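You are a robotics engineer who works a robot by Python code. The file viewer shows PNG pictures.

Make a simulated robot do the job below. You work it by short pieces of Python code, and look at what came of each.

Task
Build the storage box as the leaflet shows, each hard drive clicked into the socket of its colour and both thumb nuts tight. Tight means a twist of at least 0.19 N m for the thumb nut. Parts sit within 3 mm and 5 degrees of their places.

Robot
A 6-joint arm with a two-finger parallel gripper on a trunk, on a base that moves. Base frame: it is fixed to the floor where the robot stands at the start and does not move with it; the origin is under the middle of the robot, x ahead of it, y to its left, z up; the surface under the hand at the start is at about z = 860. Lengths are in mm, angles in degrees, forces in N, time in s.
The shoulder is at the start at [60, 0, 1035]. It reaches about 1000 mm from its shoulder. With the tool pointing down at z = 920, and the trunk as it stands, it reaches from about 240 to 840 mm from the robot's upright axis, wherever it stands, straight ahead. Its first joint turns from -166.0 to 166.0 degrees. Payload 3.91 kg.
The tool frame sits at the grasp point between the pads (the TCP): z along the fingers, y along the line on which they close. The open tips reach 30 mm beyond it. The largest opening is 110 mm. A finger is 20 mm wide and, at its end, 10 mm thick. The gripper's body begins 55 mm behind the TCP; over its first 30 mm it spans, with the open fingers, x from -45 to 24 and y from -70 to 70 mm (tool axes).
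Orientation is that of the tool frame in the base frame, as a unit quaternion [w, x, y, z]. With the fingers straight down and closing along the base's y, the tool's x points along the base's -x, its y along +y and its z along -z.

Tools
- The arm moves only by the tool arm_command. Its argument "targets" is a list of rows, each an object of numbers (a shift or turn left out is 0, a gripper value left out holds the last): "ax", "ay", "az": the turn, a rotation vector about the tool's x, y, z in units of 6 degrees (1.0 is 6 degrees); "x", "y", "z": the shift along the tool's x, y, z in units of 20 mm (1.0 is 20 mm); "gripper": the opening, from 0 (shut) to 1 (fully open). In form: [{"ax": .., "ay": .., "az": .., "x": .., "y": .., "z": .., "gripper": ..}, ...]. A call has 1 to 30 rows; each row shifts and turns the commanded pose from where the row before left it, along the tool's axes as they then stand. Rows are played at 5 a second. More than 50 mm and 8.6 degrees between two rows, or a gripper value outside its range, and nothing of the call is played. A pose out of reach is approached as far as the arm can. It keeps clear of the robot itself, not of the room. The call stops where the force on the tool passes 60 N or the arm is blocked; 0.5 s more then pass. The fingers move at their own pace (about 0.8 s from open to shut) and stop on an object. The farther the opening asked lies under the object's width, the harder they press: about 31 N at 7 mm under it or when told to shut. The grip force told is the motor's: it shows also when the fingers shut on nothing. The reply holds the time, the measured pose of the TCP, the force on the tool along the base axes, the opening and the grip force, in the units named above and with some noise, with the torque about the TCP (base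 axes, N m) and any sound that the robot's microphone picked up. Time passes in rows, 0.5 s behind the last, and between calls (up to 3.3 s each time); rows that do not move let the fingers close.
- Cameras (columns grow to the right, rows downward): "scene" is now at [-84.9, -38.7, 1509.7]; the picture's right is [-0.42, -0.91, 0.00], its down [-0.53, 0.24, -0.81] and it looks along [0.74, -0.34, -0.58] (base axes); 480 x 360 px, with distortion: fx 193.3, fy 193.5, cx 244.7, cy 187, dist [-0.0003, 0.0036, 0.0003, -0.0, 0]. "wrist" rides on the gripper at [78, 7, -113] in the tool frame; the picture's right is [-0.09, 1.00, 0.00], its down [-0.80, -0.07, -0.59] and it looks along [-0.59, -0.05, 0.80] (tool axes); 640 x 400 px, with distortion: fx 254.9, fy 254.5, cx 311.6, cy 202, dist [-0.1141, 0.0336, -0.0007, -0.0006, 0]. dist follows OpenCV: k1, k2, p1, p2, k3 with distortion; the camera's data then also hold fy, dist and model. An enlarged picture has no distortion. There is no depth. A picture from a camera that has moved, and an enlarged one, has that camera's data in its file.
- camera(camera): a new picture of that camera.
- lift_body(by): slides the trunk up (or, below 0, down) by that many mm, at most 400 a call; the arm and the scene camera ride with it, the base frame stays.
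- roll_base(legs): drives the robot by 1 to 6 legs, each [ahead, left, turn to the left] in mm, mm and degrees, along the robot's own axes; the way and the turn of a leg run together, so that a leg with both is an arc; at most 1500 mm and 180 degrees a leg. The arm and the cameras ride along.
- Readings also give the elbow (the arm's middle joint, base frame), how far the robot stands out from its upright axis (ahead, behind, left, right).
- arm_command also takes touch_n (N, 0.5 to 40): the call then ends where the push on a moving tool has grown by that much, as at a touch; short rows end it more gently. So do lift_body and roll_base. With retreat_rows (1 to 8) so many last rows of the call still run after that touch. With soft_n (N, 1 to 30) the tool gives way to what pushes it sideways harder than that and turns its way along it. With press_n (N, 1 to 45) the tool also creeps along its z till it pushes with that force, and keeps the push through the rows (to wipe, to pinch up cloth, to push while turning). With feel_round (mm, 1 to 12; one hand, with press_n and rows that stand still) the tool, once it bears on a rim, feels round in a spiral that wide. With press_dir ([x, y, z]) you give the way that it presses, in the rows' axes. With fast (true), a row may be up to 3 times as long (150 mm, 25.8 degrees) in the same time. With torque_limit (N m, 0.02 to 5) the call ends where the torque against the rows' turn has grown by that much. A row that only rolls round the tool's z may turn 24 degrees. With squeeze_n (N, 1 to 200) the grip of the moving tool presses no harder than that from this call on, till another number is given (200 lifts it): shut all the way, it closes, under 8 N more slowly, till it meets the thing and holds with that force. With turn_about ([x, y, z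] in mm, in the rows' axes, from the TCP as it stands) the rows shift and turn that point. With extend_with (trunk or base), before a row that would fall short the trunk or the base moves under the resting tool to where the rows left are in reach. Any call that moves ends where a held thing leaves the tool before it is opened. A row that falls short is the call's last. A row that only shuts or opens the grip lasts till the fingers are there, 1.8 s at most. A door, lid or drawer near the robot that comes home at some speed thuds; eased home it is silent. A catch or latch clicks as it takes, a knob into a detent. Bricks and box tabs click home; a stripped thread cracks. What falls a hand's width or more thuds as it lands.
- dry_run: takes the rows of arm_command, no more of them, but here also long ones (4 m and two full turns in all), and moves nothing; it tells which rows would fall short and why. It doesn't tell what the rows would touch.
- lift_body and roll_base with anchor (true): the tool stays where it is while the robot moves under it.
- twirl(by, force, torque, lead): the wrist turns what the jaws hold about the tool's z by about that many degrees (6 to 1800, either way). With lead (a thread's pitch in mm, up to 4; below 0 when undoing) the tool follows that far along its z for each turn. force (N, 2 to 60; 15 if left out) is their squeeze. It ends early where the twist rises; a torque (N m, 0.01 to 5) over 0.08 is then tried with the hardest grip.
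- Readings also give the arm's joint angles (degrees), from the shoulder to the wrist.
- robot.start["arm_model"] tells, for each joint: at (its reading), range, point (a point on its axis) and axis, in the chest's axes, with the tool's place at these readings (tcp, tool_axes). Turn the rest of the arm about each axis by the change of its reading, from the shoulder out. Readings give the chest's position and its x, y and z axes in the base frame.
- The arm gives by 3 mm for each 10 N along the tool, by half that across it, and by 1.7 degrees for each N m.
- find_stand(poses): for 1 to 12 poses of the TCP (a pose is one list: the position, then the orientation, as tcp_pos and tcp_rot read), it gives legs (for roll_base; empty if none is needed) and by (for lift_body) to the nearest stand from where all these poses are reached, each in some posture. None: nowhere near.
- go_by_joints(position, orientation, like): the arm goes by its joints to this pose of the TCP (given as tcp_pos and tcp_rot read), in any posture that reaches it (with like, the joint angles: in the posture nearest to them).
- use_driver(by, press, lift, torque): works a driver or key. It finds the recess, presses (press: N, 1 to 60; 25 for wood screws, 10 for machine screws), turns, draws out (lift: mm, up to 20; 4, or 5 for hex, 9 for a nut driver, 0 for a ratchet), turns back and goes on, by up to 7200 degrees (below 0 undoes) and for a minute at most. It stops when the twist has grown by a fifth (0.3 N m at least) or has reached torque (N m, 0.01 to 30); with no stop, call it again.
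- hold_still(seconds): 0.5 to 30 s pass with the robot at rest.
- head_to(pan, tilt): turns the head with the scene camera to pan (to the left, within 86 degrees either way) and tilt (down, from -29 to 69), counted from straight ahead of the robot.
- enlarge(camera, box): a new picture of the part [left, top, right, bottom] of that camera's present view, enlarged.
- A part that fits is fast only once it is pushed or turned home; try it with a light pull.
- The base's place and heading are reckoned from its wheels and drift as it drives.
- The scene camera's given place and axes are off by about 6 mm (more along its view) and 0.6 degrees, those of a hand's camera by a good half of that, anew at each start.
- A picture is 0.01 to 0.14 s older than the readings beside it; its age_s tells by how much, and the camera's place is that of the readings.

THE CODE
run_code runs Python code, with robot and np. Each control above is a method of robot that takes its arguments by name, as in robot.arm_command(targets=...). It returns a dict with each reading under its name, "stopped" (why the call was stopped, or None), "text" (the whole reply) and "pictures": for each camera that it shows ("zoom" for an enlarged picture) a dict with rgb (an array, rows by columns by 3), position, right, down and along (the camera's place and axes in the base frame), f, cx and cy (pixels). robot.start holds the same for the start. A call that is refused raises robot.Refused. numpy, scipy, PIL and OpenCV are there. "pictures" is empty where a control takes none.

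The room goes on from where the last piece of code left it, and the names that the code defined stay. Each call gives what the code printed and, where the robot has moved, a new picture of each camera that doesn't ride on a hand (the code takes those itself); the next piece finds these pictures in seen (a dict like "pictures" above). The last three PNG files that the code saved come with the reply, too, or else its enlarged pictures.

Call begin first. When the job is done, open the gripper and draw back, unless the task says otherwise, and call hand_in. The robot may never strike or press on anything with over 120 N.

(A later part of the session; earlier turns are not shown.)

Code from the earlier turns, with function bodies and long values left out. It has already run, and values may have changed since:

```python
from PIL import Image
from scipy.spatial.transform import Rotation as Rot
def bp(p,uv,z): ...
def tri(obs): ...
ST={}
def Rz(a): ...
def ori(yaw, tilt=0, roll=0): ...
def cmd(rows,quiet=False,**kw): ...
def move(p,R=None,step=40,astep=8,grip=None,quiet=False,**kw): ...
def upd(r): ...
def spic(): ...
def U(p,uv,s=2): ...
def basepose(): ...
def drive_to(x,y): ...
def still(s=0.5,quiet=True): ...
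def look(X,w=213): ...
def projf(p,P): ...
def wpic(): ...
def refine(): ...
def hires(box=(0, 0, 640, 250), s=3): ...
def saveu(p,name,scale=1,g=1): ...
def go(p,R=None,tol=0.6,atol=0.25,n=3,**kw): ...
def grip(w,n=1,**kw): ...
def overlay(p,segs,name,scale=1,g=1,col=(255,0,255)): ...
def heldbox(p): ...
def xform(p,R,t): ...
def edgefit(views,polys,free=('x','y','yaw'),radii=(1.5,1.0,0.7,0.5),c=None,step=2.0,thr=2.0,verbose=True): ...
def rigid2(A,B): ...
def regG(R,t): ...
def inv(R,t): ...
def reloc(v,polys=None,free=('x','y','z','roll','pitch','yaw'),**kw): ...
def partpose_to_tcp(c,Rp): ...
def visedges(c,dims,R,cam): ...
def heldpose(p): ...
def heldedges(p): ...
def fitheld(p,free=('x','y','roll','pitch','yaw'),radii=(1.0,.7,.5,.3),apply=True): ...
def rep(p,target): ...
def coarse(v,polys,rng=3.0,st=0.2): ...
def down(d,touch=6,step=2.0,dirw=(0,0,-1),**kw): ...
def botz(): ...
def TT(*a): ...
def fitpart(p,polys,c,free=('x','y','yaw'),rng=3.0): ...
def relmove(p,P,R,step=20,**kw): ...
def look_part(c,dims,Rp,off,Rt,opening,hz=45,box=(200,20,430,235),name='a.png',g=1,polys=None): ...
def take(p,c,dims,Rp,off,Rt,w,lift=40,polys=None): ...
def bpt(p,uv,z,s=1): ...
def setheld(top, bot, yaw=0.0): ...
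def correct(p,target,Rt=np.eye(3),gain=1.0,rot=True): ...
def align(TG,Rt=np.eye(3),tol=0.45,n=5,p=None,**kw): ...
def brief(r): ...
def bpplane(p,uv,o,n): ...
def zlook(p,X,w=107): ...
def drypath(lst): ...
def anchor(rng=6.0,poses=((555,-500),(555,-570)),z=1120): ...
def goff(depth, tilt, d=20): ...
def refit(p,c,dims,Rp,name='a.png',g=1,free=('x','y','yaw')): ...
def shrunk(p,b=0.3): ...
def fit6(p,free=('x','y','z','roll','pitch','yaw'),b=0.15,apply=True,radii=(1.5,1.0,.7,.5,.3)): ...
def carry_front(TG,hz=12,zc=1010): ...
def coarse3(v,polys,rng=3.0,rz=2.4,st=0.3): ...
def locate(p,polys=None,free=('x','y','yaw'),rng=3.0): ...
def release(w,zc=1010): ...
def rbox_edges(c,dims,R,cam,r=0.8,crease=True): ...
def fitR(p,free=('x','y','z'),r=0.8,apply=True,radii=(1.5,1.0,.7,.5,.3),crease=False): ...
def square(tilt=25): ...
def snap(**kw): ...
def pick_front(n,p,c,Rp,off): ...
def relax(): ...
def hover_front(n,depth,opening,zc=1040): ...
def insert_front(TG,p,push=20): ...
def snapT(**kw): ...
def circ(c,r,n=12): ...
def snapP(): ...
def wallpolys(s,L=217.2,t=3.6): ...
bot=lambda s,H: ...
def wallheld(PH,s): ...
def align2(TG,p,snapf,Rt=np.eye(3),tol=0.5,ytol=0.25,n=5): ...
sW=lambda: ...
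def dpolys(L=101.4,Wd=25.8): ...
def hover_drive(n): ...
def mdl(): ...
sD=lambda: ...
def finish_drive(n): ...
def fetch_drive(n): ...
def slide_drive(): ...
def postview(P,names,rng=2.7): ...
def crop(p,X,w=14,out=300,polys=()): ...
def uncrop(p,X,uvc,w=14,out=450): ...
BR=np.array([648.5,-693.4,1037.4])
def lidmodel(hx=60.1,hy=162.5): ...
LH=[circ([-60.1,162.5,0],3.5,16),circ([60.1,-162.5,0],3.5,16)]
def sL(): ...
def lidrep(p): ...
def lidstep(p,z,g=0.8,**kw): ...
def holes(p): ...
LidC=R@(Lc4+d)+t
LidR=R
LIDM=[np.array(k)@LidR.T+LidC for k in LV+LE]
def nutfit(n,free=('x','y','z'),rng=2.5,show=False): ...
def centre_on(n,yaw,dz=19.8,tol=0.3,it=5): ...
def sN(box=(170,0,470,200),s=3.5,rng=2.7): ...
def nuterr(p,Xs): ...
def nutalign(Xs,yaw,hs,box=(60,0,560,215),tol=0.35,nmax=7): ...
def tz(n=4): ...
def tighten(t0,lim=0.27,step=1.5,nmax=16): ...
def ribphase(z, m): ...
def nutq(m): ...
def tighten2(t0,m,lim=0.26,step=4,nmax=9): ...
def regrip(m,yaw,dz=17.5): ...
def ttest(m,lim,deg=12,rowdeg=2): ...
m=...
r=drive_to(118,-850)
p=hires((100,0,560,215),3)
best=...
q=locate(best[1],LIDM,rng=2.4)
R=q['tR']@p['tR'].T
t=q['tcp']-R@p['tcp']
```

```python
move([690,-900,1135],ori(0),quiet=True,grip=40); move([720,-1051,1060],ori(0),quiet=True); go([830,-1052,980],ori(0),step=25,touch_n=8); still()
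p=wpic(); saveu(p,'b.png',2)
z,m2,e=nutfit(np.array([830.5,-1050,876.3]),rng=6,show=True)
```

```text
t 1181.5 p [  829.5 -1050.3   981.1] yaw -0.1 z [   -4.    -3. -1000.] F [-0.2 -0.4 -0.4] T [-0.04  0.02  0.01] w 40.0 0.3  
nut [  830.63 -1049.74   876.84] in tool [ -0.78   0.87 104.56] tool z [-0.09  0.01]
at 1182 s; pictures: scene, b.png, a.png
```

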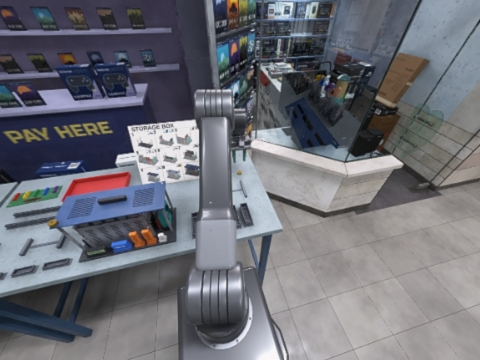

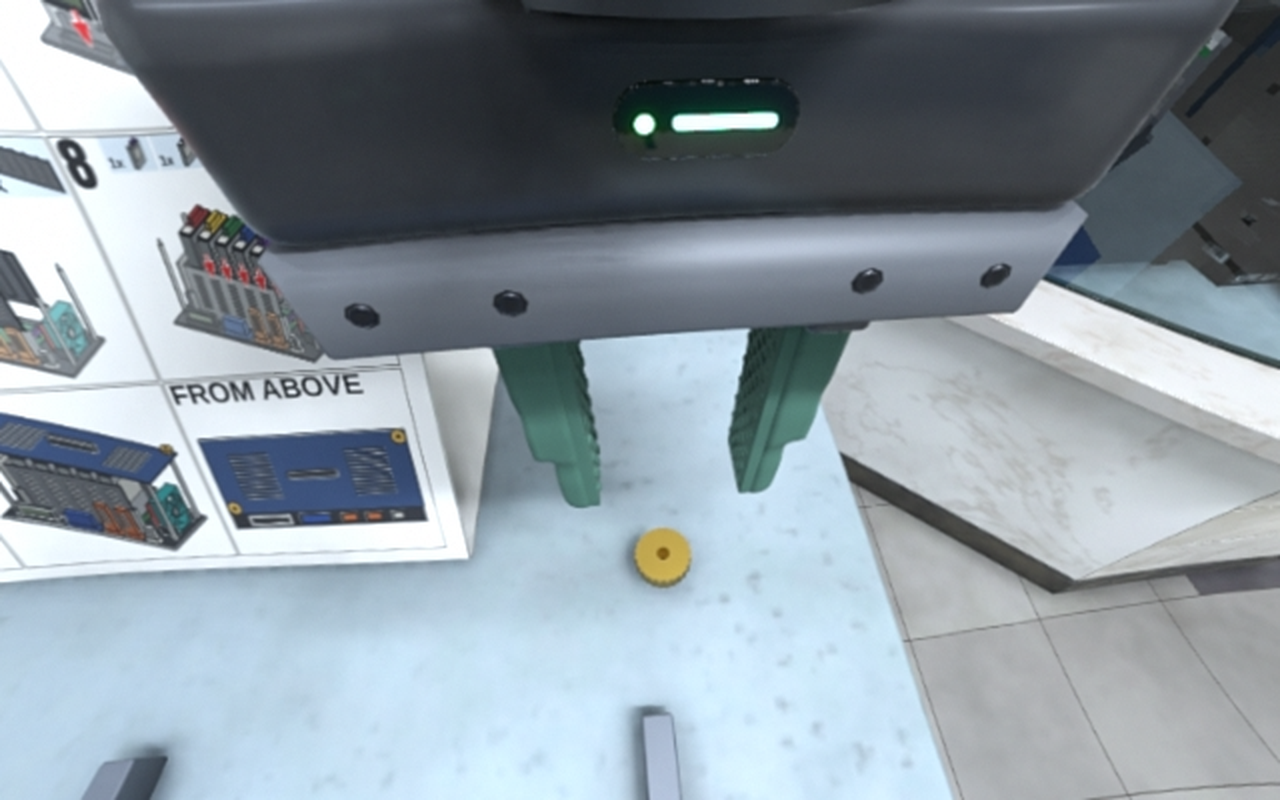

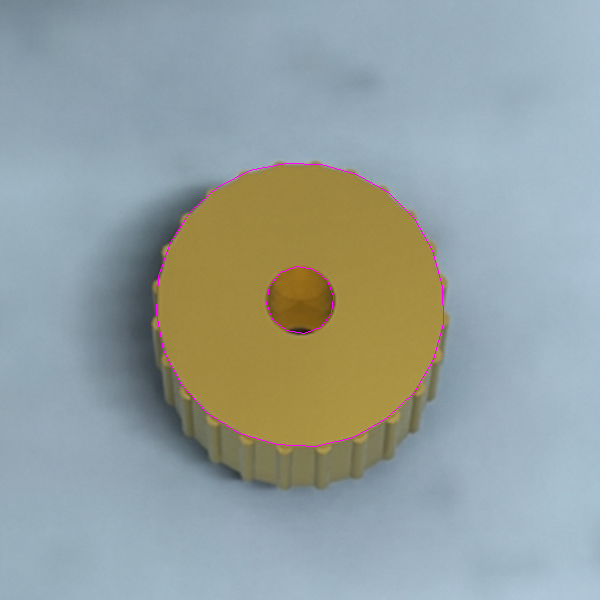

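```python
print('leaflet corner',bp(*U(p,(470,556),2),862))
move([800,-1075,980],ori(0),quiet=True); move([800,-1075,980],ori(85),quiet=True); go(m2+[0,0,45],ori(85),step=20,touch_n=8); grip(36,quiet=True)
res=centre_on(m2,85,dz=18.5)
z,m2,e=res
```

```text
leaflet corner [ 841.67 -960.42  862.  ]
t 1189.7 p [  831.3 -1049.4   923.2] yaw 85.0 z [    2.     1. -1000.] F [-0.2 -0.6 -0.1] T [ 0.01  0.   -0.  ] w 40.0 0.1  
nut [  830.56 -1050.39   876.32] in tool [ 1.17  0.87 46.33] tool z [-0.11  0.09]
nut [  831.17 -1050.6    875.75] in tool [-1.04 -0.16 17.99] tool z [-0.13  0.12]
nut [  829.94 -1050.     875.13] in tool [-0.27  0.12 18.87] tool z [-0.13  0.09]
at 1193 s; pictures: scene, a.png
```

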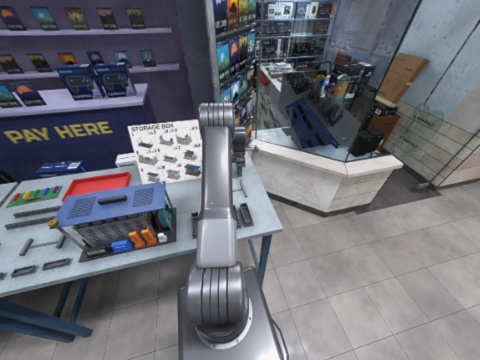

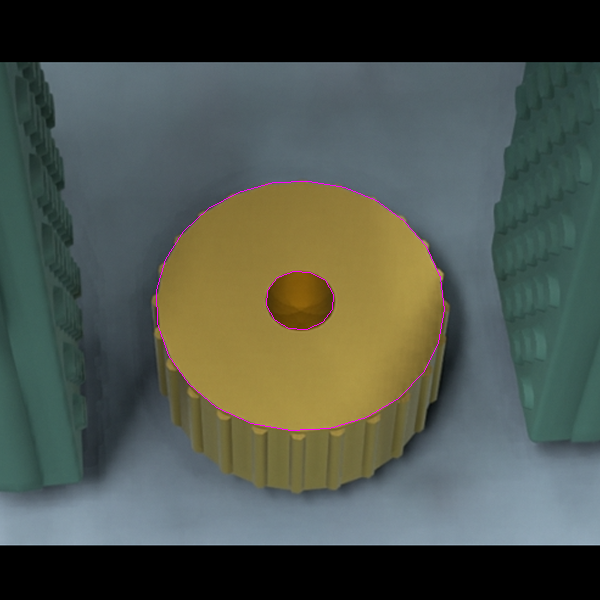

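```python
grip(29,quiet=True); grip(0,n=2)
down(25,touch=8,step=3,dirw=(0,0,1)); still(); refine()
z,m2,e=nutfit(ST['p']+ST['R']@e); NE=e.copy()
R,t,x=edgefit([z],[circ(m2,2.83,16),circ(m2,12.0,24)],('x','y','z','roll','pitch'),radii=(.5,.3),step=.5,c=m2); print('nut axis in tool',(z['tR'].T@R[:,2]*57.3).round(2))
move([780,-1055,990],ori(85),step=25,quiet=True); move([700,-1000,1135],ori(85),step=30,quiet=True); move([648,-694,1135],ori(85),step=30,quiet=True)
SV=[]
for yaw in (85,0,-85):
    r=move([648,-694,1122],ori(yaw),quiet=True); print(r['joint angles']); still(); p=sN((60,0,600,215),3); SV.append((p,zlook(p,BR+[0,0,9],107)))
Xs=BR+[0,0,10.8]
Image.fromarray(np.hstack([crop(v[1],BR+[0,0,8],14,500,[circ(Xs,1.5,12)]+[np.array(LH[1])@LidR.T+LidC]+LIDM[-1:]) for v in SV])).save('a.png')
overlay(SV[2][0],LIDM,'b.png',0.8)
```

```text
t 1194.5 p [  830.  -1050.6   893.6] yaw 85.0 z [   -3.     5. -1000.] F [-0.   0.8  1. ] T [-0.02 -0.01 -0.01] w 23.6 31.0  ['mean force: [0.3, 0.24, 0.11]']
t 1196.8 p [  831.2 -1050.6   919. ] yaw 85.0 z [   -3.     3. -1000.] F [ 0.1  0.1 -0.6] T [ 0.01  0.02 -0.04] w 23.6 30.7  
nut [  830.49 -1049.22   900.5 ] in tool [-0.76  0.33 19.01] tool z [-0.2  0.2]
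fit {'x': -0.01, 'y': -0.08, 'z': 0.14, 'roll': 0.2, 'pitch': 1.25} n 175 / 176 med 0.02
nut axis in tool [ -0.09  -1.04 -57.29]
[-25.2, 30.4, 0.0, 81.5, 0.0, 67.9, -58.8]
loc shift [ 1.17 -0.11 -1.85] score 5.05/4.81 drot [-0.    0.   -0.01]
[-25.2, 30.2, 0.0, 81.7, 0.0, 68.1, 25.9]
loc shift [ 0.27 -0.57 -2.08] score 5.70/5.23 drot [ 0.    0.   -0.01]
[-25.3, 30.5, 0.0, 81.5, -0.1, 68.2, 111.3]
loc shift [ 1.79  0.62 -0.94] score 6.20/5.82 drot [-0.    0.   -0.03]
at 1211 s; pictures: scene, a.png, b.png
```

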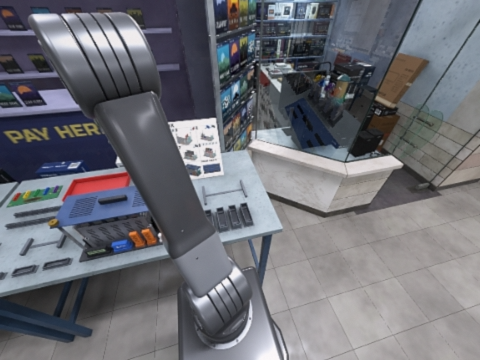

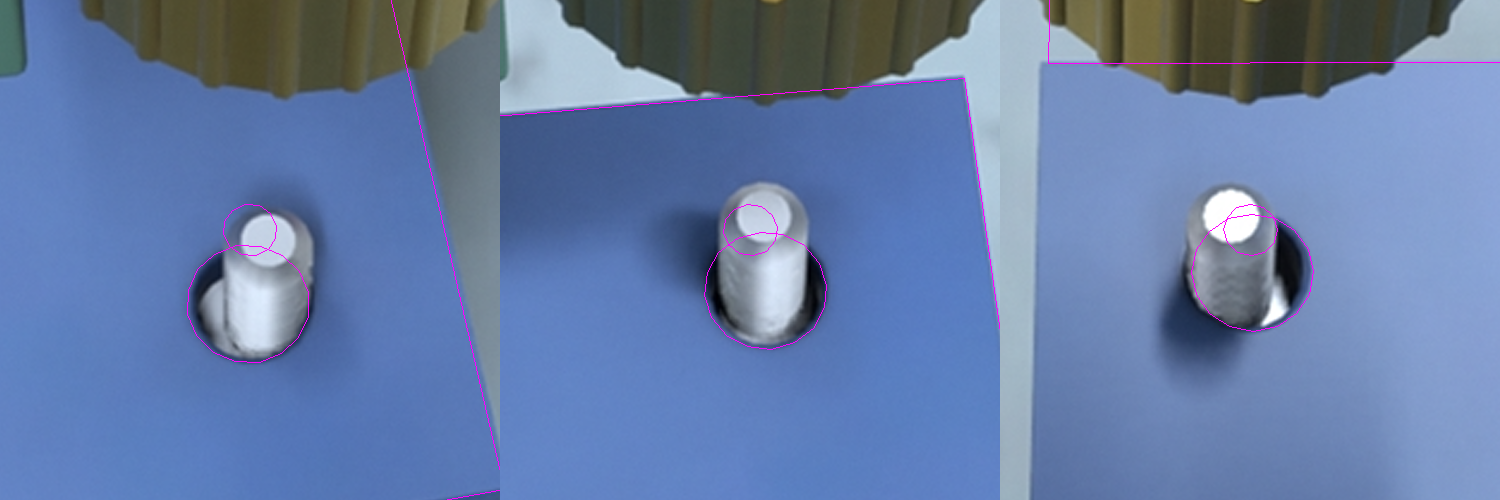

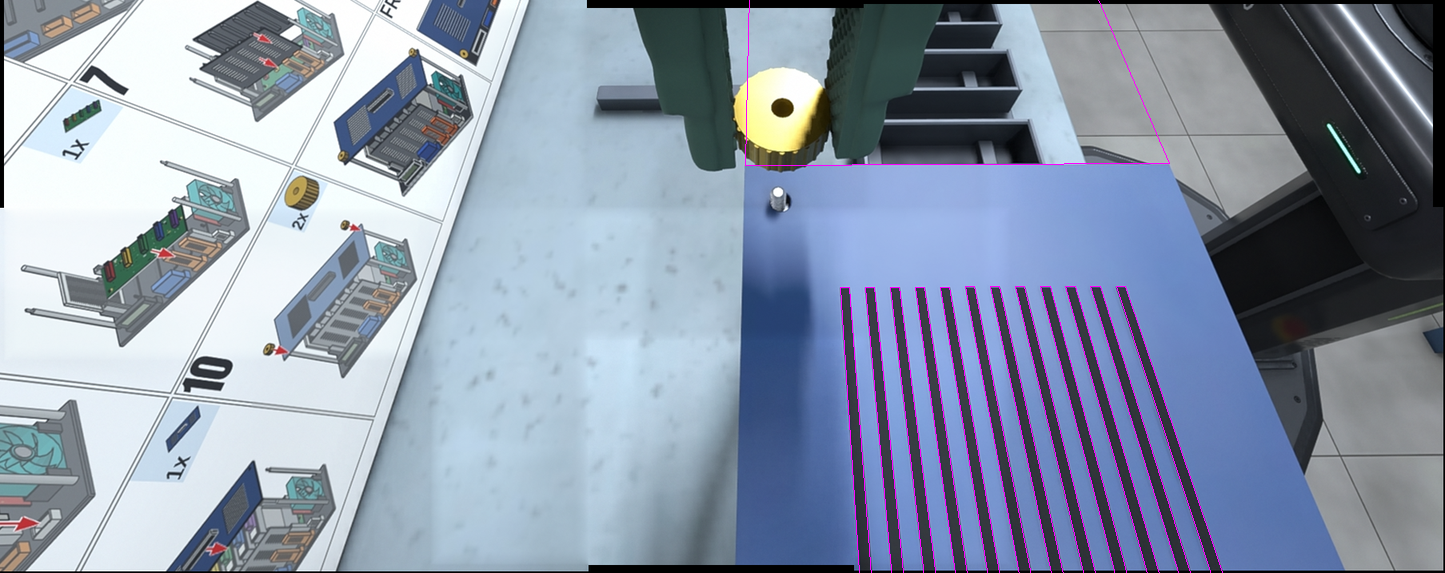

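```python
X0=BR+[0,0,8]; uvs=[(268,240),(764-500,215),(1231-1000,216)]
Xs,e_=tri([uncrop(v[1],X0,uv,14,500) for v,uv in zip(SV,uvs)]); print(Xs,e_)
for v,uv in zip(SV,uvs): print(bp(*uncrop(v[1],X0,uv,14,500),1048.14))
Xs=np.mean([bp(*uncrop(v[1],X0,uv,14,500),1048.14) for v,uv in zip(SV,uvs)],0); print(Xs)
for yaw in (0,85,165): r=move([648,-694,1118],ori(yaw),quiet=True)
print(r['joint angles'])
BX=(0,0,440,240)
p=nutalign(Xs,165,[10,5.5,3.5,2.5],box=BX,tol=0.5,nmax=8)
overlay(p,LIDM,'b.png',0.8)
```

```text
[ 649.43 -694.2  1048.14] [array([-0.6, -0.5]), array([0.3, 0.7]), array([-1.2, -0.3])]
[ 649.36 -694.12 1048.14]
[ 649.33 -694.24 1048.14]
[ 649.58 -694.24 1048.14]
[ 649.42 -694.2  1048.14]
[-25.4, 30.6, 0.0, 82.0, -0.3, 67.6, -138.8]
loc shift [ 1.11 -0.11 -2.42] score 3.39/3.23 drot [-0.    0.   -0.11]
nut bottom - tip [-1.53  0.55 32.93] tilt [-0.   -0.33] F [ 0.3  0.2 -0.2]
loc shift [ 1.36 -0.5  -2.45] score 3.11/2.99 drot [-0.   -0.   -0.03]
nut bottom - tip [0.   0.03 9.51] tilt [-0.08 -0.28] F [ 0.5  0.8 -0.3]
loc shift [ 0.82 -0.26 -3.37] score 3.05/2.89 drot [ 0.    0.   -0.03]
nut bottom - tip [ 0.65 -0.3   6.01] tilt [-0.1  -0.36] F [ 0.4  0.3 -1.5]
loc shift [ 0.86 -0.07 -3.35] score 3.02/2.90 drot [ 0.    0.   -0.06]
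nut bottom - tip [-0.68 -0.16  3.57] tilt [-0.14 -0.36] F [ 0.3 -0.3 -0.7]
loc shift [ 1.21 -0.93 -2.69] score 3.13/2.97 drot [ 0.    0.   -0.04]
nut bottom - tip [0.27 0.58 2.26] tilt [-0.05 -0.3 ] F [ 0.3 -0.6 -0.2]
loc shift [ 1.7   0.52 -2.86] score 3.01/2.86 drot [-0.    0.    0.02]
nut bottom - tip [-0.11 -0.4   1.91] tilt [-0.1  -0.36] F [ 1.3  0.3 -0.1]
at 1223 s; pictures: scene, b.png
```

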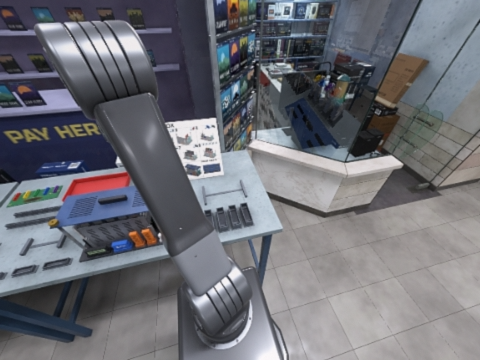

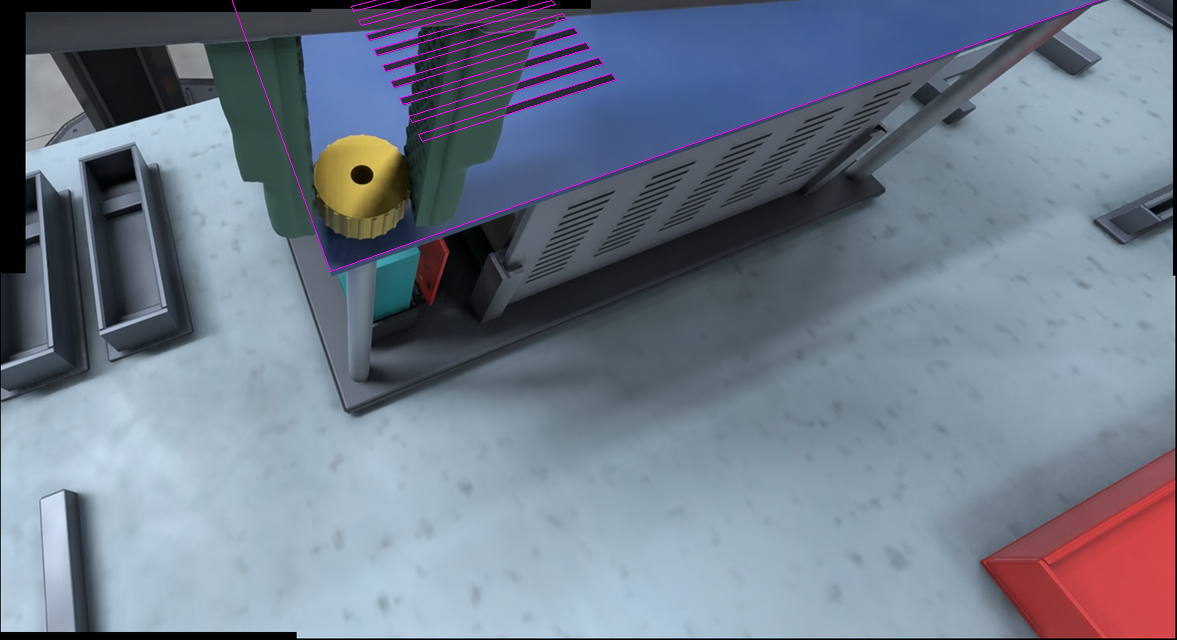

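```python
r=down(7,touch=3,step=0.8); still(quiet=False); p=sN(BX,3); b=nuterr(p,Xs)
r=cmd([{}]*6,press_n=5,soft_n=1.5); p=sN(BX,3); b=nuterr(p,Xs)
z,m,e=nutfit(ST['p']+ST['R']@NE,show=True)
s_=spic(); uv=projf(s_,BR+[0,0,10])[0]; print(uv)
```

```text
t 1224.5 p [ 649.2 -693.8 1081.3] yaw 165.1 z [   -2.    -6. -1000.] F [-0.5  0.5 -0.1] T [ 0.   -0.01  0.03] w 23.6 31.2  
t 1225.0 p [ 649.3 -693.7 1081.2] yaw 165.1 z [   -2.    -6. -1000.] F [ 0.7 -0.1 -0.4] T [ 0.03 -0.    0.03] w 23.6 30.5  ['mean force: [0.15, 0.48, -0.33]']
loc shift [ 0.26 -0.18 -3.31] score 3.06/2.92 drot [-0.   -0.   -0.04]
nut bottom - tip [-0.49 -0.17 -4.81] tilt [-0.09 -0.35] F [ 0.7 -0.1 -0.4]
t 1226.4 p [ 649.  -694.3 1079.4] yaw 165.1 z [    0.    -4. -1000.] F [0.2 0.2 3.2] T [ 0.02  0.03 -0.  ] w 23.6 30.7  ['mean force: [0.05, 0.67, 3.86]']
loc shift [ 0.91  0.15 -3.35] score 3.06/2.89 drot [0.   0.   0.02]
nut bottom - tip [-0.32  0.   -5.76] tilt [-0.02 -0.29] F [0.2 0.2 3.2]
nut [ 648.59 -694.52 1061.94] in tool [-0.33  0.48 18.3 ] tool z [-0.02 -0.29]
[161.91 181.95]
at 1226 s; pictures: scene, a.png
```

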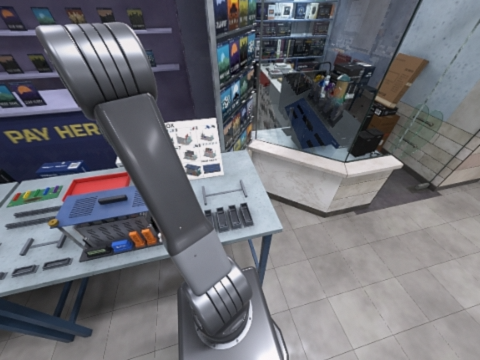

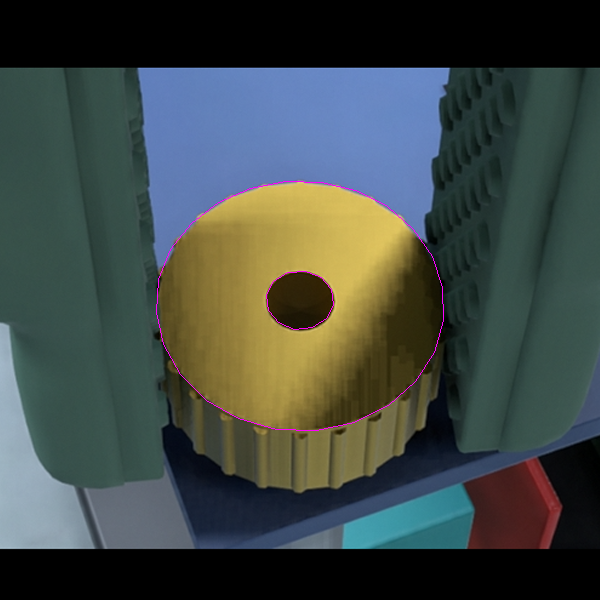

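```python
r=cmd([dict(az=2.0)]*24+[{},{}],press_n=5,soft_n=2,torque_limit=0.25); print(r['joint angles'])
p=sN((60,0,640,215),3); b=nuterr(p,Xs)
z,m,e=nutfit(ST['p']+ST['R']@NE); print('nut top',p['tcp']+p['tR']@e)
r=cmd([dict(z=-0.02)]*7+[{},{}],touch_n=9)
p=sN((60,0,640,215),3); b=nuterr(p,Xs)
z,m,e=nutfit(ST['p']+ST['R']@NE,show=True); print('nut top',p['tcp']+p['tR']@e)
```

```text
t 1231.8 p [ 649.2 -693.2 1079.8] yaw -122.7 z [    2.    -3. -1000.] F [-0.3 -0.2  7.5] T [0.02 0.04 0.02] w 23.6 30.9  ['mean force: [0.9, 1.85, 4.28]']
[-25.2, 33.5, 0.0, 84.5, -0.1, 61.9, 148.8]
loc shift [ 1.47 -0.73 -2.1 ] score 5.75/5.50 drot [-0.   -0.    0.12]
nut bottom - tip [ 0.73 -0.33 -4.79] tilt [ 0.11 -0.14] F [-0.3 -0.2  7.5]
nut [ 649.13 -693.33 1062.18] in tool [-0.14  0.5  17.78] tool z [ 0.11 -0.14]
nut top [ 650.6  -694.06 1060.08]
t 1233.8 p [ 649.2 -693.2 1079.8] yaw -122.7 z [    1.    -2. -1000.] F [ 0.2 -0.3  0.4] T [ 0.05  0.02 -0.04] w 23.6 30.5  ['mean force: [0.73, -0.12, -1.07]']
loc shift [ 1.25 -0.79 -1.93] score 5.68/5.40 drot [-0.    0.   -0.01]
nut bottom - tip [ 0.71 -0.39 -4.79] tilt [-0.01 -0.1 ] F [ 0.2 -0.3  0.4]
nut [ 649.31 -693.38 1061.85] in tool [-0.2   0.49 17.94] tool z [-0.01 -0.1 ]
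nut top [ 650.56 -694.17 1059.91]
at 1234 s; pictures: scene, a.png
```

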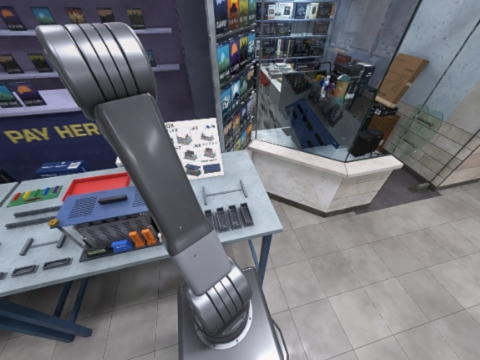

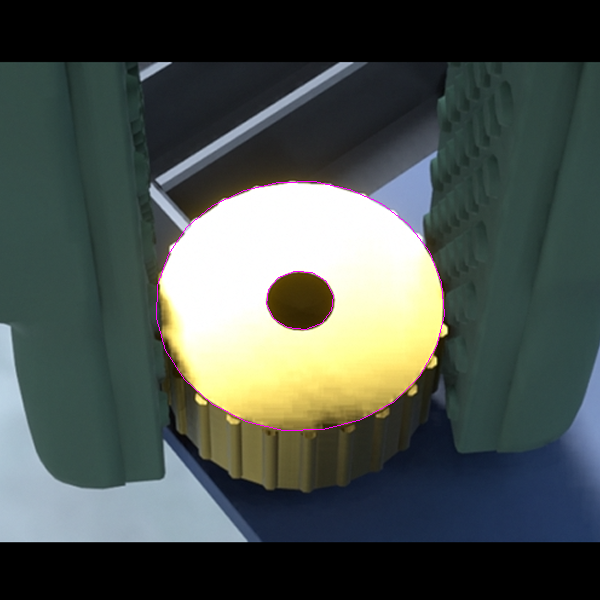

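```python
r=cmd([dict(z=-0.02)]*4+[{},{},{}],touch_n=6)
p=sN((60,0,640,215),3); b=nuterr(p,Xs)
z,m,e=nutfit(ST['p']+ST['R']@NE,show=True); print('nut top',p['tcp']+p['tR']@e)
R,t,x=edgefit([z],[circ(m,2.83,16),circ(m,12.0,24)],('x','y','z','roll','pitch'),radii=(.5,.3),step=.5,c=m); print('nut axis in tool',(z['tR'].T@R[:,2]*57.3).round(2))
s_=spic(); uv=projf(s_,BR+[0,0,10])[0]; zz=robot.enlarge(camera='scene',box=[uv[0]-20,uv[1]-15,uv[0]+20,uv[1]+15])['pictures']['zoom']['rgb']; Image.fromarray(zz).save('c.png')
```

```text
t 1235.5 p [ 649.1 -693.3 1079.9] yaw -122.8 z [    2.    -3. -1000.] F [ 2.5  0.4 -1.1] T [ 0.07  0.17 -0.04] w 23.6 30.5 stopped in row 6: the force on the tool changed by as much as was aske ['mean force: [1.15, -0.64, -6.38]']
loc shift [ 1.86  0.28 -1.4 ] score 5.73/5.39 drot [-0.    0.    0.05]
nut bottom - tip [ 0.67  0.24 -4.89] tilt [ 0.16 -0.23] F [ 2.5  0.4 -1.1]
nut [ 648.65 -693.77 1061.21] in tool [-0.18  0.5  17.96] tool z [ 0.16 -0.23]
nut top [ 650.51 -693.5  1059.8 ]
fit {'x': -0.12, 'y': -0.14, 'z': -0.31, 'roll': -0.34, 'pitch': 0.37} n 174 / 176 med 0.03
nut axis in tool [  0.38   0.38 -57.3 ]
at 1236 s; pictures: scene, a.png, c.png
```

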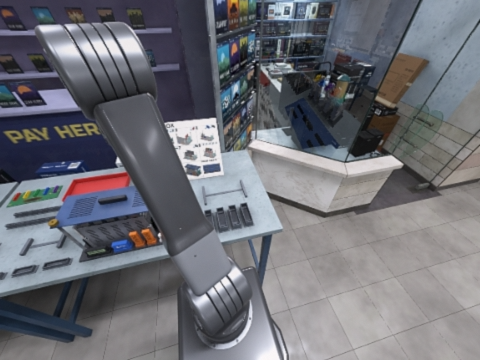

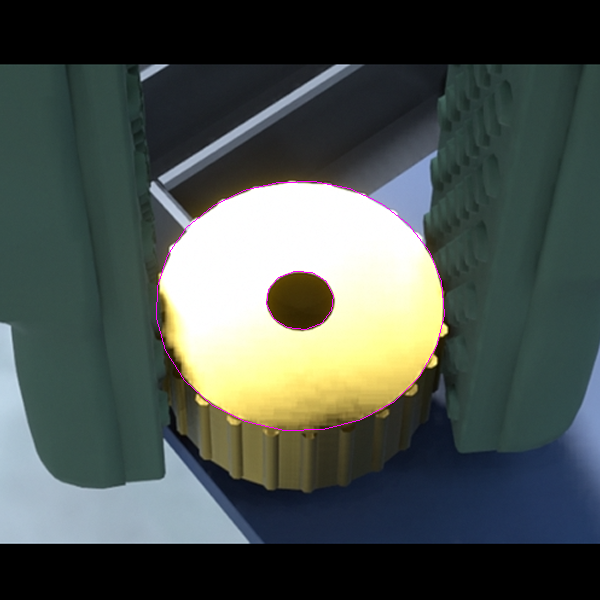

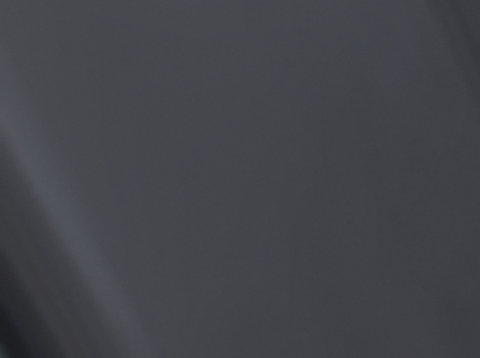

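```python
for k in range(3):
    r=upd(robot.twirl(by=1500,force=15,torque=0.28,lead=0.8)); L=r['text'].split('\n'); print(L[-4:], r['joint angles'], ST['F'])
    p=sN((60,0,640,215),3)
    z,m,e=nutfit(ST['p']+ST['R']@np.array([0,0.4,19]),show=True); print('nut top',p['tcp']+p['tR']@e)
    if r['stopped'] or 'stopped' in r['text'] or 'heard' in r['text']: break
```

```text
['chest axes: [[0.9674, -0.2532, -0.001], [0.2532, 0.9674, -0.0006], [0.0012, 0.0003, 1.0]]', 'head pan, tilt: [-15.0, 44.9]', 'fingers rolled: 1080.0', 'strokes: 7'] [-25.1, 33.8, 0.0, 84.5, 0.1, 62.1, 149.5] [-0.59 -0.48 -0.1 ]
loc shift [ 1.67  0.18 -0.64] score 5.76/5.55 drot [ 0.   -0.    0.01]
nut [ 648.94 -693.75 1058.02] in tool [ 0.53  0.48 17.95] tool z [-0.39 -0.23]
nut top [ 650.61 -693.57 1057.38]
['chest axes: [[0.9674, -0.2532, -0.001], [0.2532, 0.9674, -0.0006], [0.0012, 0.0003, 1.0]]', 'head pan, tilt: [-15.0, 44.9]', 'fingers rolled: 900.0', 'strokes: 6'] [-25.2, 33.7, 0.0, 84.7, -0.1, 61.9, 149.7] [ 0.63 -0.76 -0.1 ]
loc shift [ 1.95 -0.09 -1.41] score 5.73/5.63 drot [ 0.   -0.    0.02]
nut [ 648.31 -693.63 1057.99] in tool [ 0.35  0.64 18.4 ] tool z [-0.31 -0.17]
nut top [ 650.26 -693.72 1056.58]
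['chest axes: [[0.9674, -0.2532, -0.001], [0.2532, 0.9674, -0.0006], [0.0012, 0.0003, 1.0]]', 'head pan, tilt: [-15.0, 44.9]', 'fingers rolled: 900.0', 'strokes: 6'] [-25.2, 33.6, 0.0, 84.6, 0.0, 61.7, 150.3] [-0.4  -0.42 -0.1 ]
loc shift [ 2.09 -0.26 -2.  ] score 5.90/5.58 drot [0.   0.   0.06]
nut [ 648.3  -693.39 1058.81] in tool [-0.86  0.73 19.1 ] tool z [-0.02 -0.04]
nut top [ 650.39 -693.66 1056.81]
at 1431 s; pictures: scene, a.png
```

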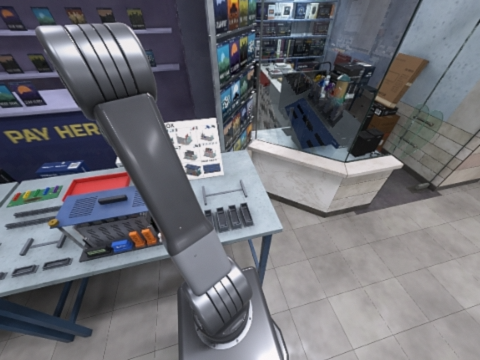

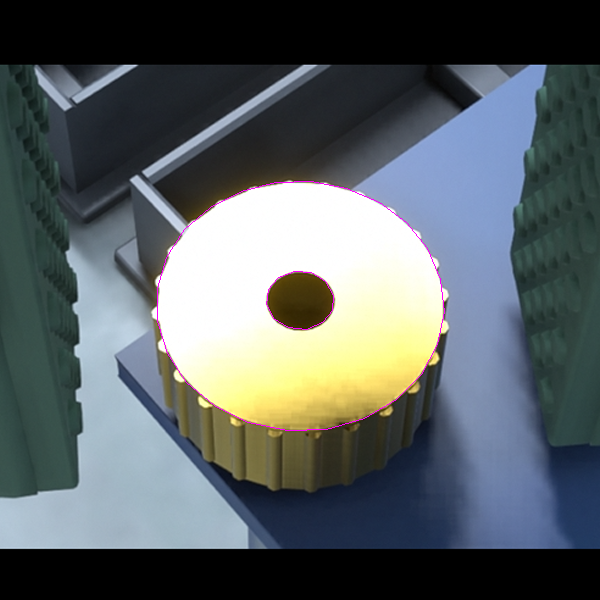

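```python
move(m+[0,0,18.5],ori(-40),quiet=True); m=regrip(m,30)
for lim in (0.15,0.2,0.25):
    m=ttest(m,lim,deg=10); still(1.0)
```

```text
regrip e [-0.23  0.44 17.82] w 24.1 F [ 1.8 -2.9  0.5] phase 9.9
t 1439.5 p [ 647.  -695.4 1076.2] yaw 29.4 z [   -2.    -5. -1000.] F [ 1.  -1.2 -0.2] T [-0.02 -0.03 -0.04] w 24.1 30.5 stopped in row 2: the torque grew by the amount asked; the commanded p 
lim 0.15 hand 0.6 nut 0.1 Tz -0.04 stopped: stopped in row 2: the torque grew by the amount asked; the commanded pose is now the measured one []
t 1441.3 p [ 647.  -695.5 1076.2] yaw 28.8 z [   -4.    -6. -1000.] F [ 0.5  0.8 -0.2] T [ 0.03 -0.02 -0.03] w 24.1 31.3 stopped in row 2: the torque grew by the amount asked; the commanded p 
lim 0.2 hand 0.7 nut 0.1 Tz -0.03 stopped: stopped in row 2: the torque grew by the amount asked; the commanded pose is now the measured one []
lim 0.25 hand 9.6 nut 1.7 Tz 0.17 stopped: None []
at 1445 s; pictures: scene, 3130_zoom.png, 3133_zoom.png, 3136_zoom.png
```

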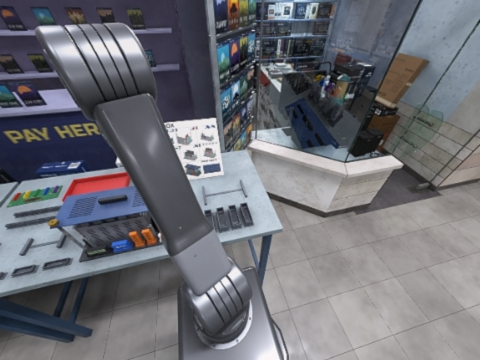

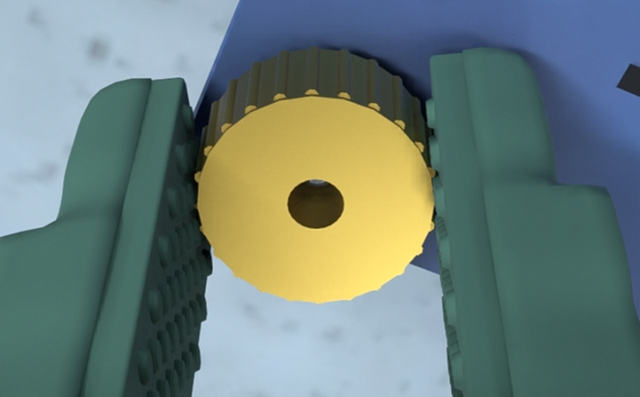

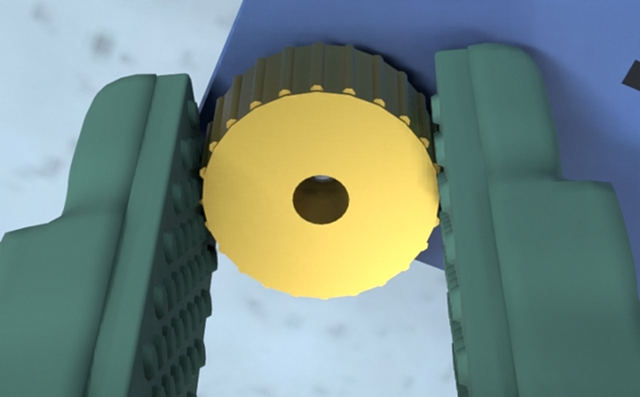

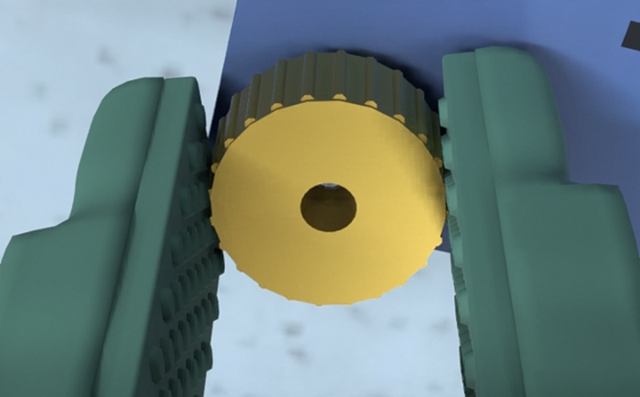

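```python
for i in range(14):
    m=ttest(m,0.35,deg=10)
    if ST['r']['joint angles'][6]>155 or 'heard' in ST['r']['text']: break
print(ST['r']['joint angles'],ST['F'])
```

```text
lim 0.35 hand 9.9 nut 0.2 Tz 0.16 stopped: None []
lim 0.35 hand 9.6 nut 5.2 Tz 0.29 stopped: None []
lim 0.35 hand 10.1 nut 9.7 Tz 0.30 stopped: None []
lim 0.35 hand 9.6 nut 9.7 Tz 0.32 stopped: None []
lim 0.35 hand 10.2 nut 1.0 Tz 0.29 stopped: None []
lim 0.35 hand 10.4 nut 2.8 Tz 0.25 stopped: None []
lim 0.35 hand 10.1 nut 0.8 Tz 0.09 stopped: None []
lim 0.35 hand 9.9 nut -0.1 Tz 0.23 stopped: None []
lim 0.35 hand 9.8 nut 10.7 Tz 0.30 stopped: None []
lim 0.35 hand 10.4 nut 1.8 Tz 0.17 stopped: None []
lim 0.35 hand 9.9 nut 0.9 Tz 0.11 stopped: None []
lim 0.35 hand 9.5 nut 1.7 Tz 0.29 stopped: None []
lim 0.35 hand 10.4 nut 1.1 Tz 0.19 stopped: None []
lim 0.35 hand 10.0 nut 1.2 Tz 0.10 stopped: None []
[-25.2, 33.9, 0.0, 84.5, -0.2, 62.1, 146.9] [-0.18 -0.47  1.4 ]
at 1463 s; pictures: scene, 3203_zoom.png, 3205_zoom.png, 3208_zoom.png
```

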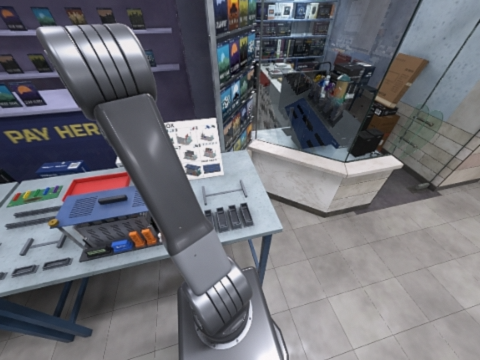

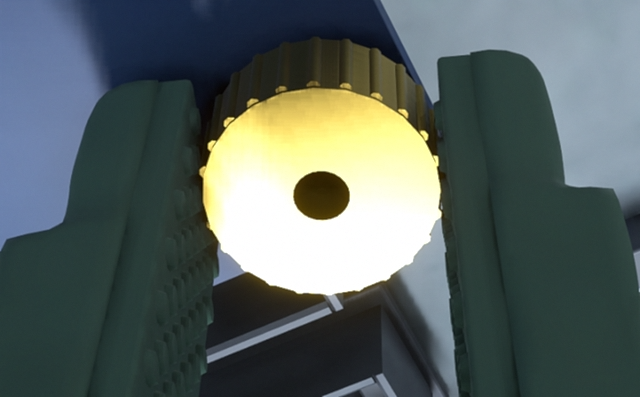

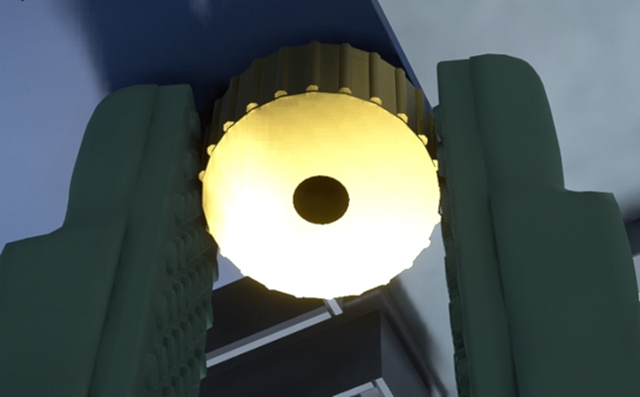

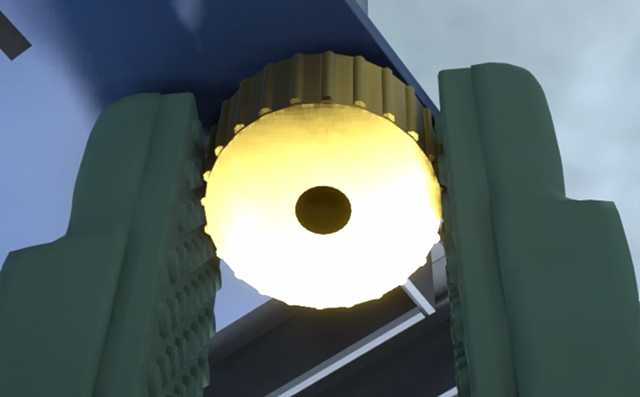

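```python
p=sN((60,0,640,215),3); z,m,e=nutq(m); print('nut2 top',p['tcp']+p['tR']@e); M2=m.copy()
grip(40,n=2); down(45,touch=6,step=5,dirw=(0,0,1)); move([648,-694,1135],ori(-40),quiet=True); r=move([528,-369,1135],ori(20),quiet=True); print(r['joint angles'])
go([528,-369,1105],ori(20),step=10); still()
z,m,e=nutfit(np.array([528,-369,1057.5]),rng=5,show=True)
```

```text
loc shift [ 2.34  0.09 -2.33] score 5.77/5.51 drot [ 0.   -0.    0.19]
nut2 top [ 650.54 -693.97 1057.36]
t 1464.2 p [ 648.6 -693.2 1076. ] yaw -121.2 z [   -8.    -9. -1000.] F [ 0.  -0.1 -0.4] T [ 0.05  0.05 -0.03] w 39.7 0.1  ['mean force: [0.22, -0.18, 0.68]']
t 1466.4 p [ 648.5 -695.7 1121.9] yaw -121.2 z [   -7.    -8. -1000.] F [-0.  -0.3 -0.7] T [0.03 0.04 0.02] w 39.7 0.1  
[-59.4, 41.6, 0.0, 60.3, -0.2, 77.7, 40.6]
t 1475.1 p [ 527.7 -369.  1105.6] yaw 20.1 z [    3.     0. -1000.] F [ 0.4  0.2 -0. ] T [ 0.02 -0.01 -0.04] w 39.7 0.1  
nut [ 527.62 -369.53 1058.26] in tool [ 0.41 -0.32 47.37] tool z [0.15 0.02]
at 1476 s; pictures: scene, a.png
```

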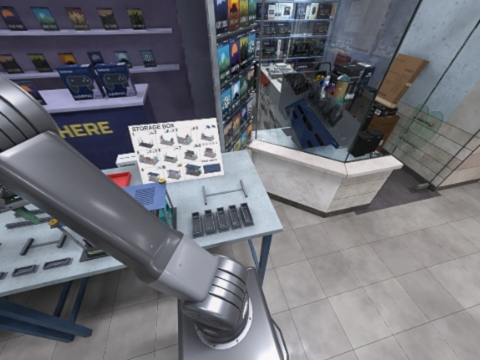

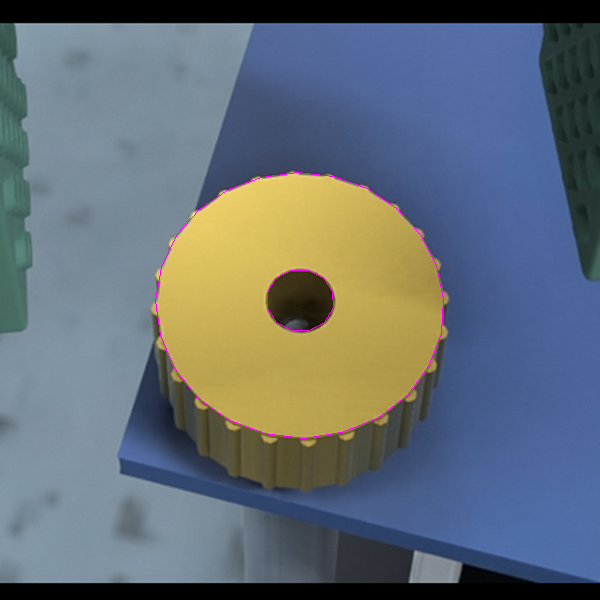

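```python
move(m+[0,0,19],ori(20),step=4,touch_n=6,quiet=True); z,m,e=nutq(m); m=regrip(m,20)
for i in range(7):
    m=ttest(m,0.35,deg=10)
    if ST['r']['joint angles'][6]>155 or 'heard' in ST['r']['text']: break
print(ST['r']['joint angles'],ST['F'])
```

```text
regrip e [-0.26  0.5  16.9 ] w 23.4 F [ 0.6  2.4 -0.1] phase 2.1
t 1483.4 p [ 527.4 -370.1 1074.7] yaw 10.5 z [    4.    -1. -1000.] F [-1.  -0.2 -0.4] T [ 0.01  0.01 -0.04] w 23.4 31.0 stopped in row 5: the torque grew by the amount asked; the commanded p 
lim 0.35 hand 9.5 nut 2.4 Tz -0.04 stopped: stopped in row 5: the torque grew by the amount asked; the commanded pose is now the measured one []
t 1484.3 p [ 528.2 -370.4 1074.9] yaw 9.2 z [    2.     0. -1000.] F [-0.3 -0.6  0.2] T [-0.01  0.03 -0.05] w 23.5 31.0 stopped in row 3: the torque grew by the amount asked; the commanded p 
lim 0.35 hand 1.4 nut 0.5 Tz -0.05 stopped: stopped in row 3: the torque grew by the amount asked; the commanded pose is now the measured one []
lim 0.35 hand 9.6 nut 1.7 Tz 0.16 stopped: None []
lim 0.35 hand 10.0 nut 0.6 Tz 0.07 stopped: None []
lim 0.35 hand 9.6 nut 8.2 Tz 0.26 stopped: None []
lim 0.35 hand 10.2 nut 1.1 Tz 0.25 stopped: None []
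lim 0.35 hand 10.2 nut 0.9 Tz 0.14 stopped: None []
[-59.4, 44.8, 0.0, 65.4, -0.2, 69.7, 100.9] [-1.18 -1.37 -0.1 ]
at 1491 s; pictures: scene, 3279_zoom.png, 3281_zoom.png, 3284_zoom.png
```

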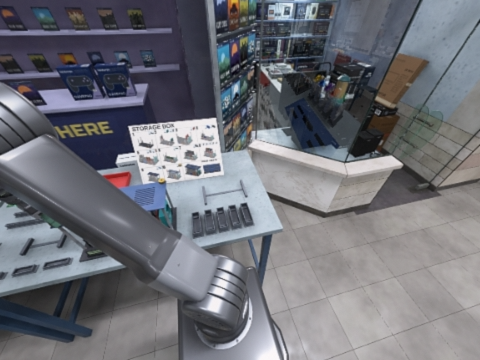

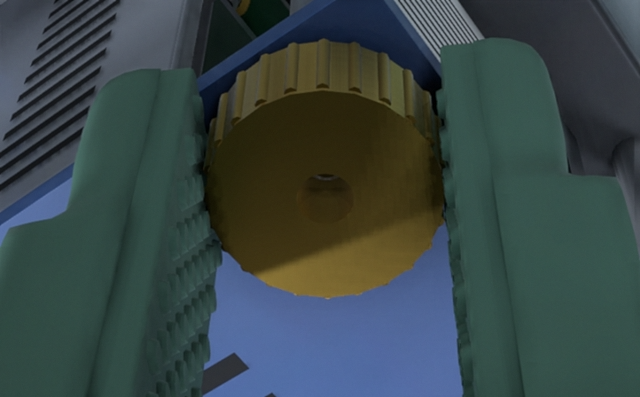

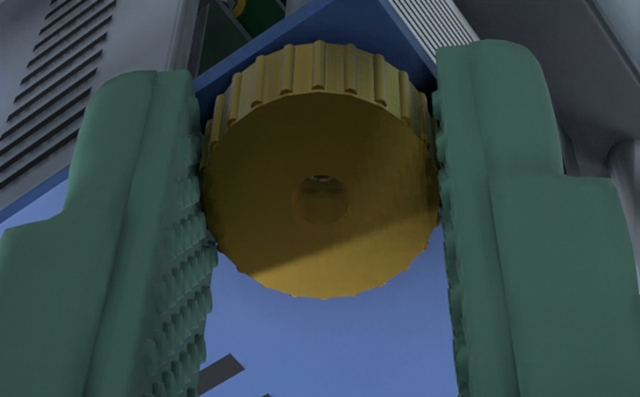

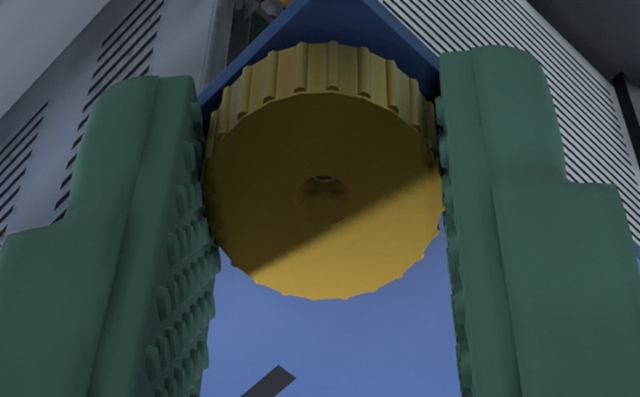

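```python
grip(45,n=2); down(50,touch=6,step=5,dirw=(0,0,1)); move([500,-420,1150],ori(0),quiet=True,grip=105)
drypath([([450,-531,1150],ori(0,42)),([450,-531,1080],ori(0,42))])
```

```text
t 1491.7 p [ 527.8 -370.1 1075.1] yaw -41.0 z [    3.    -3. -1000.] F [ 1.2 -1.  -0.2] T [ 0.01 -0.02 -0.  ] w 44.8 0.0  ['mean force: [0.0, -0.48, -0.3]']
t 1494.1 p [ 527.6 -371.  1124.5] yaw -41.0 z [    3.    -3. -1000.] F [-0.8 -0.6 -0.5] T [-0.    0.04  0.01] w 44.8 0.1  
every row is in reach
at 1496 s; pictures: scene
```

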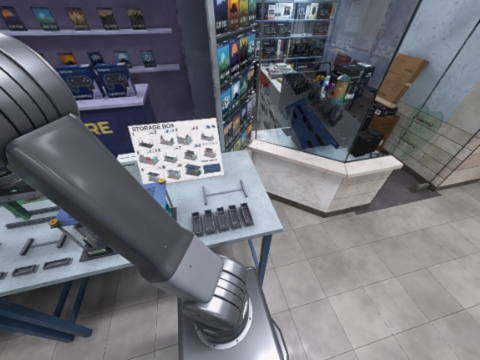

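```python
move([450,-531,1150],ori(0,42),quiet=True); r=move([450,-531,1080],ori(0,42),step=15,touch_n=8); still()
p=hires((0,0,640,280),2.5); saveu(p,'a.png',1)
za=look(np.array([528,-369.5,1048]),107); zb=look(np.array([648.5,-694,1048]),107)
Image.fromarray(np.hstack([crop(za,np.array([528,-369.5,1047]),28,700),crop(zb,np.array([648.5,-694,1047]),28,700)])).save('b.png')
```

```text
t 1501.6 p [ 450.9 -532.3 1078. ] yaw 0.2 z [ 669.    4. -743.] F [-0.2 -0.1  0.1] T [-0.02  0.01  0.  ] w 104.5 0.1
at 1502 s; pictures: scene, a.png, b.png
```

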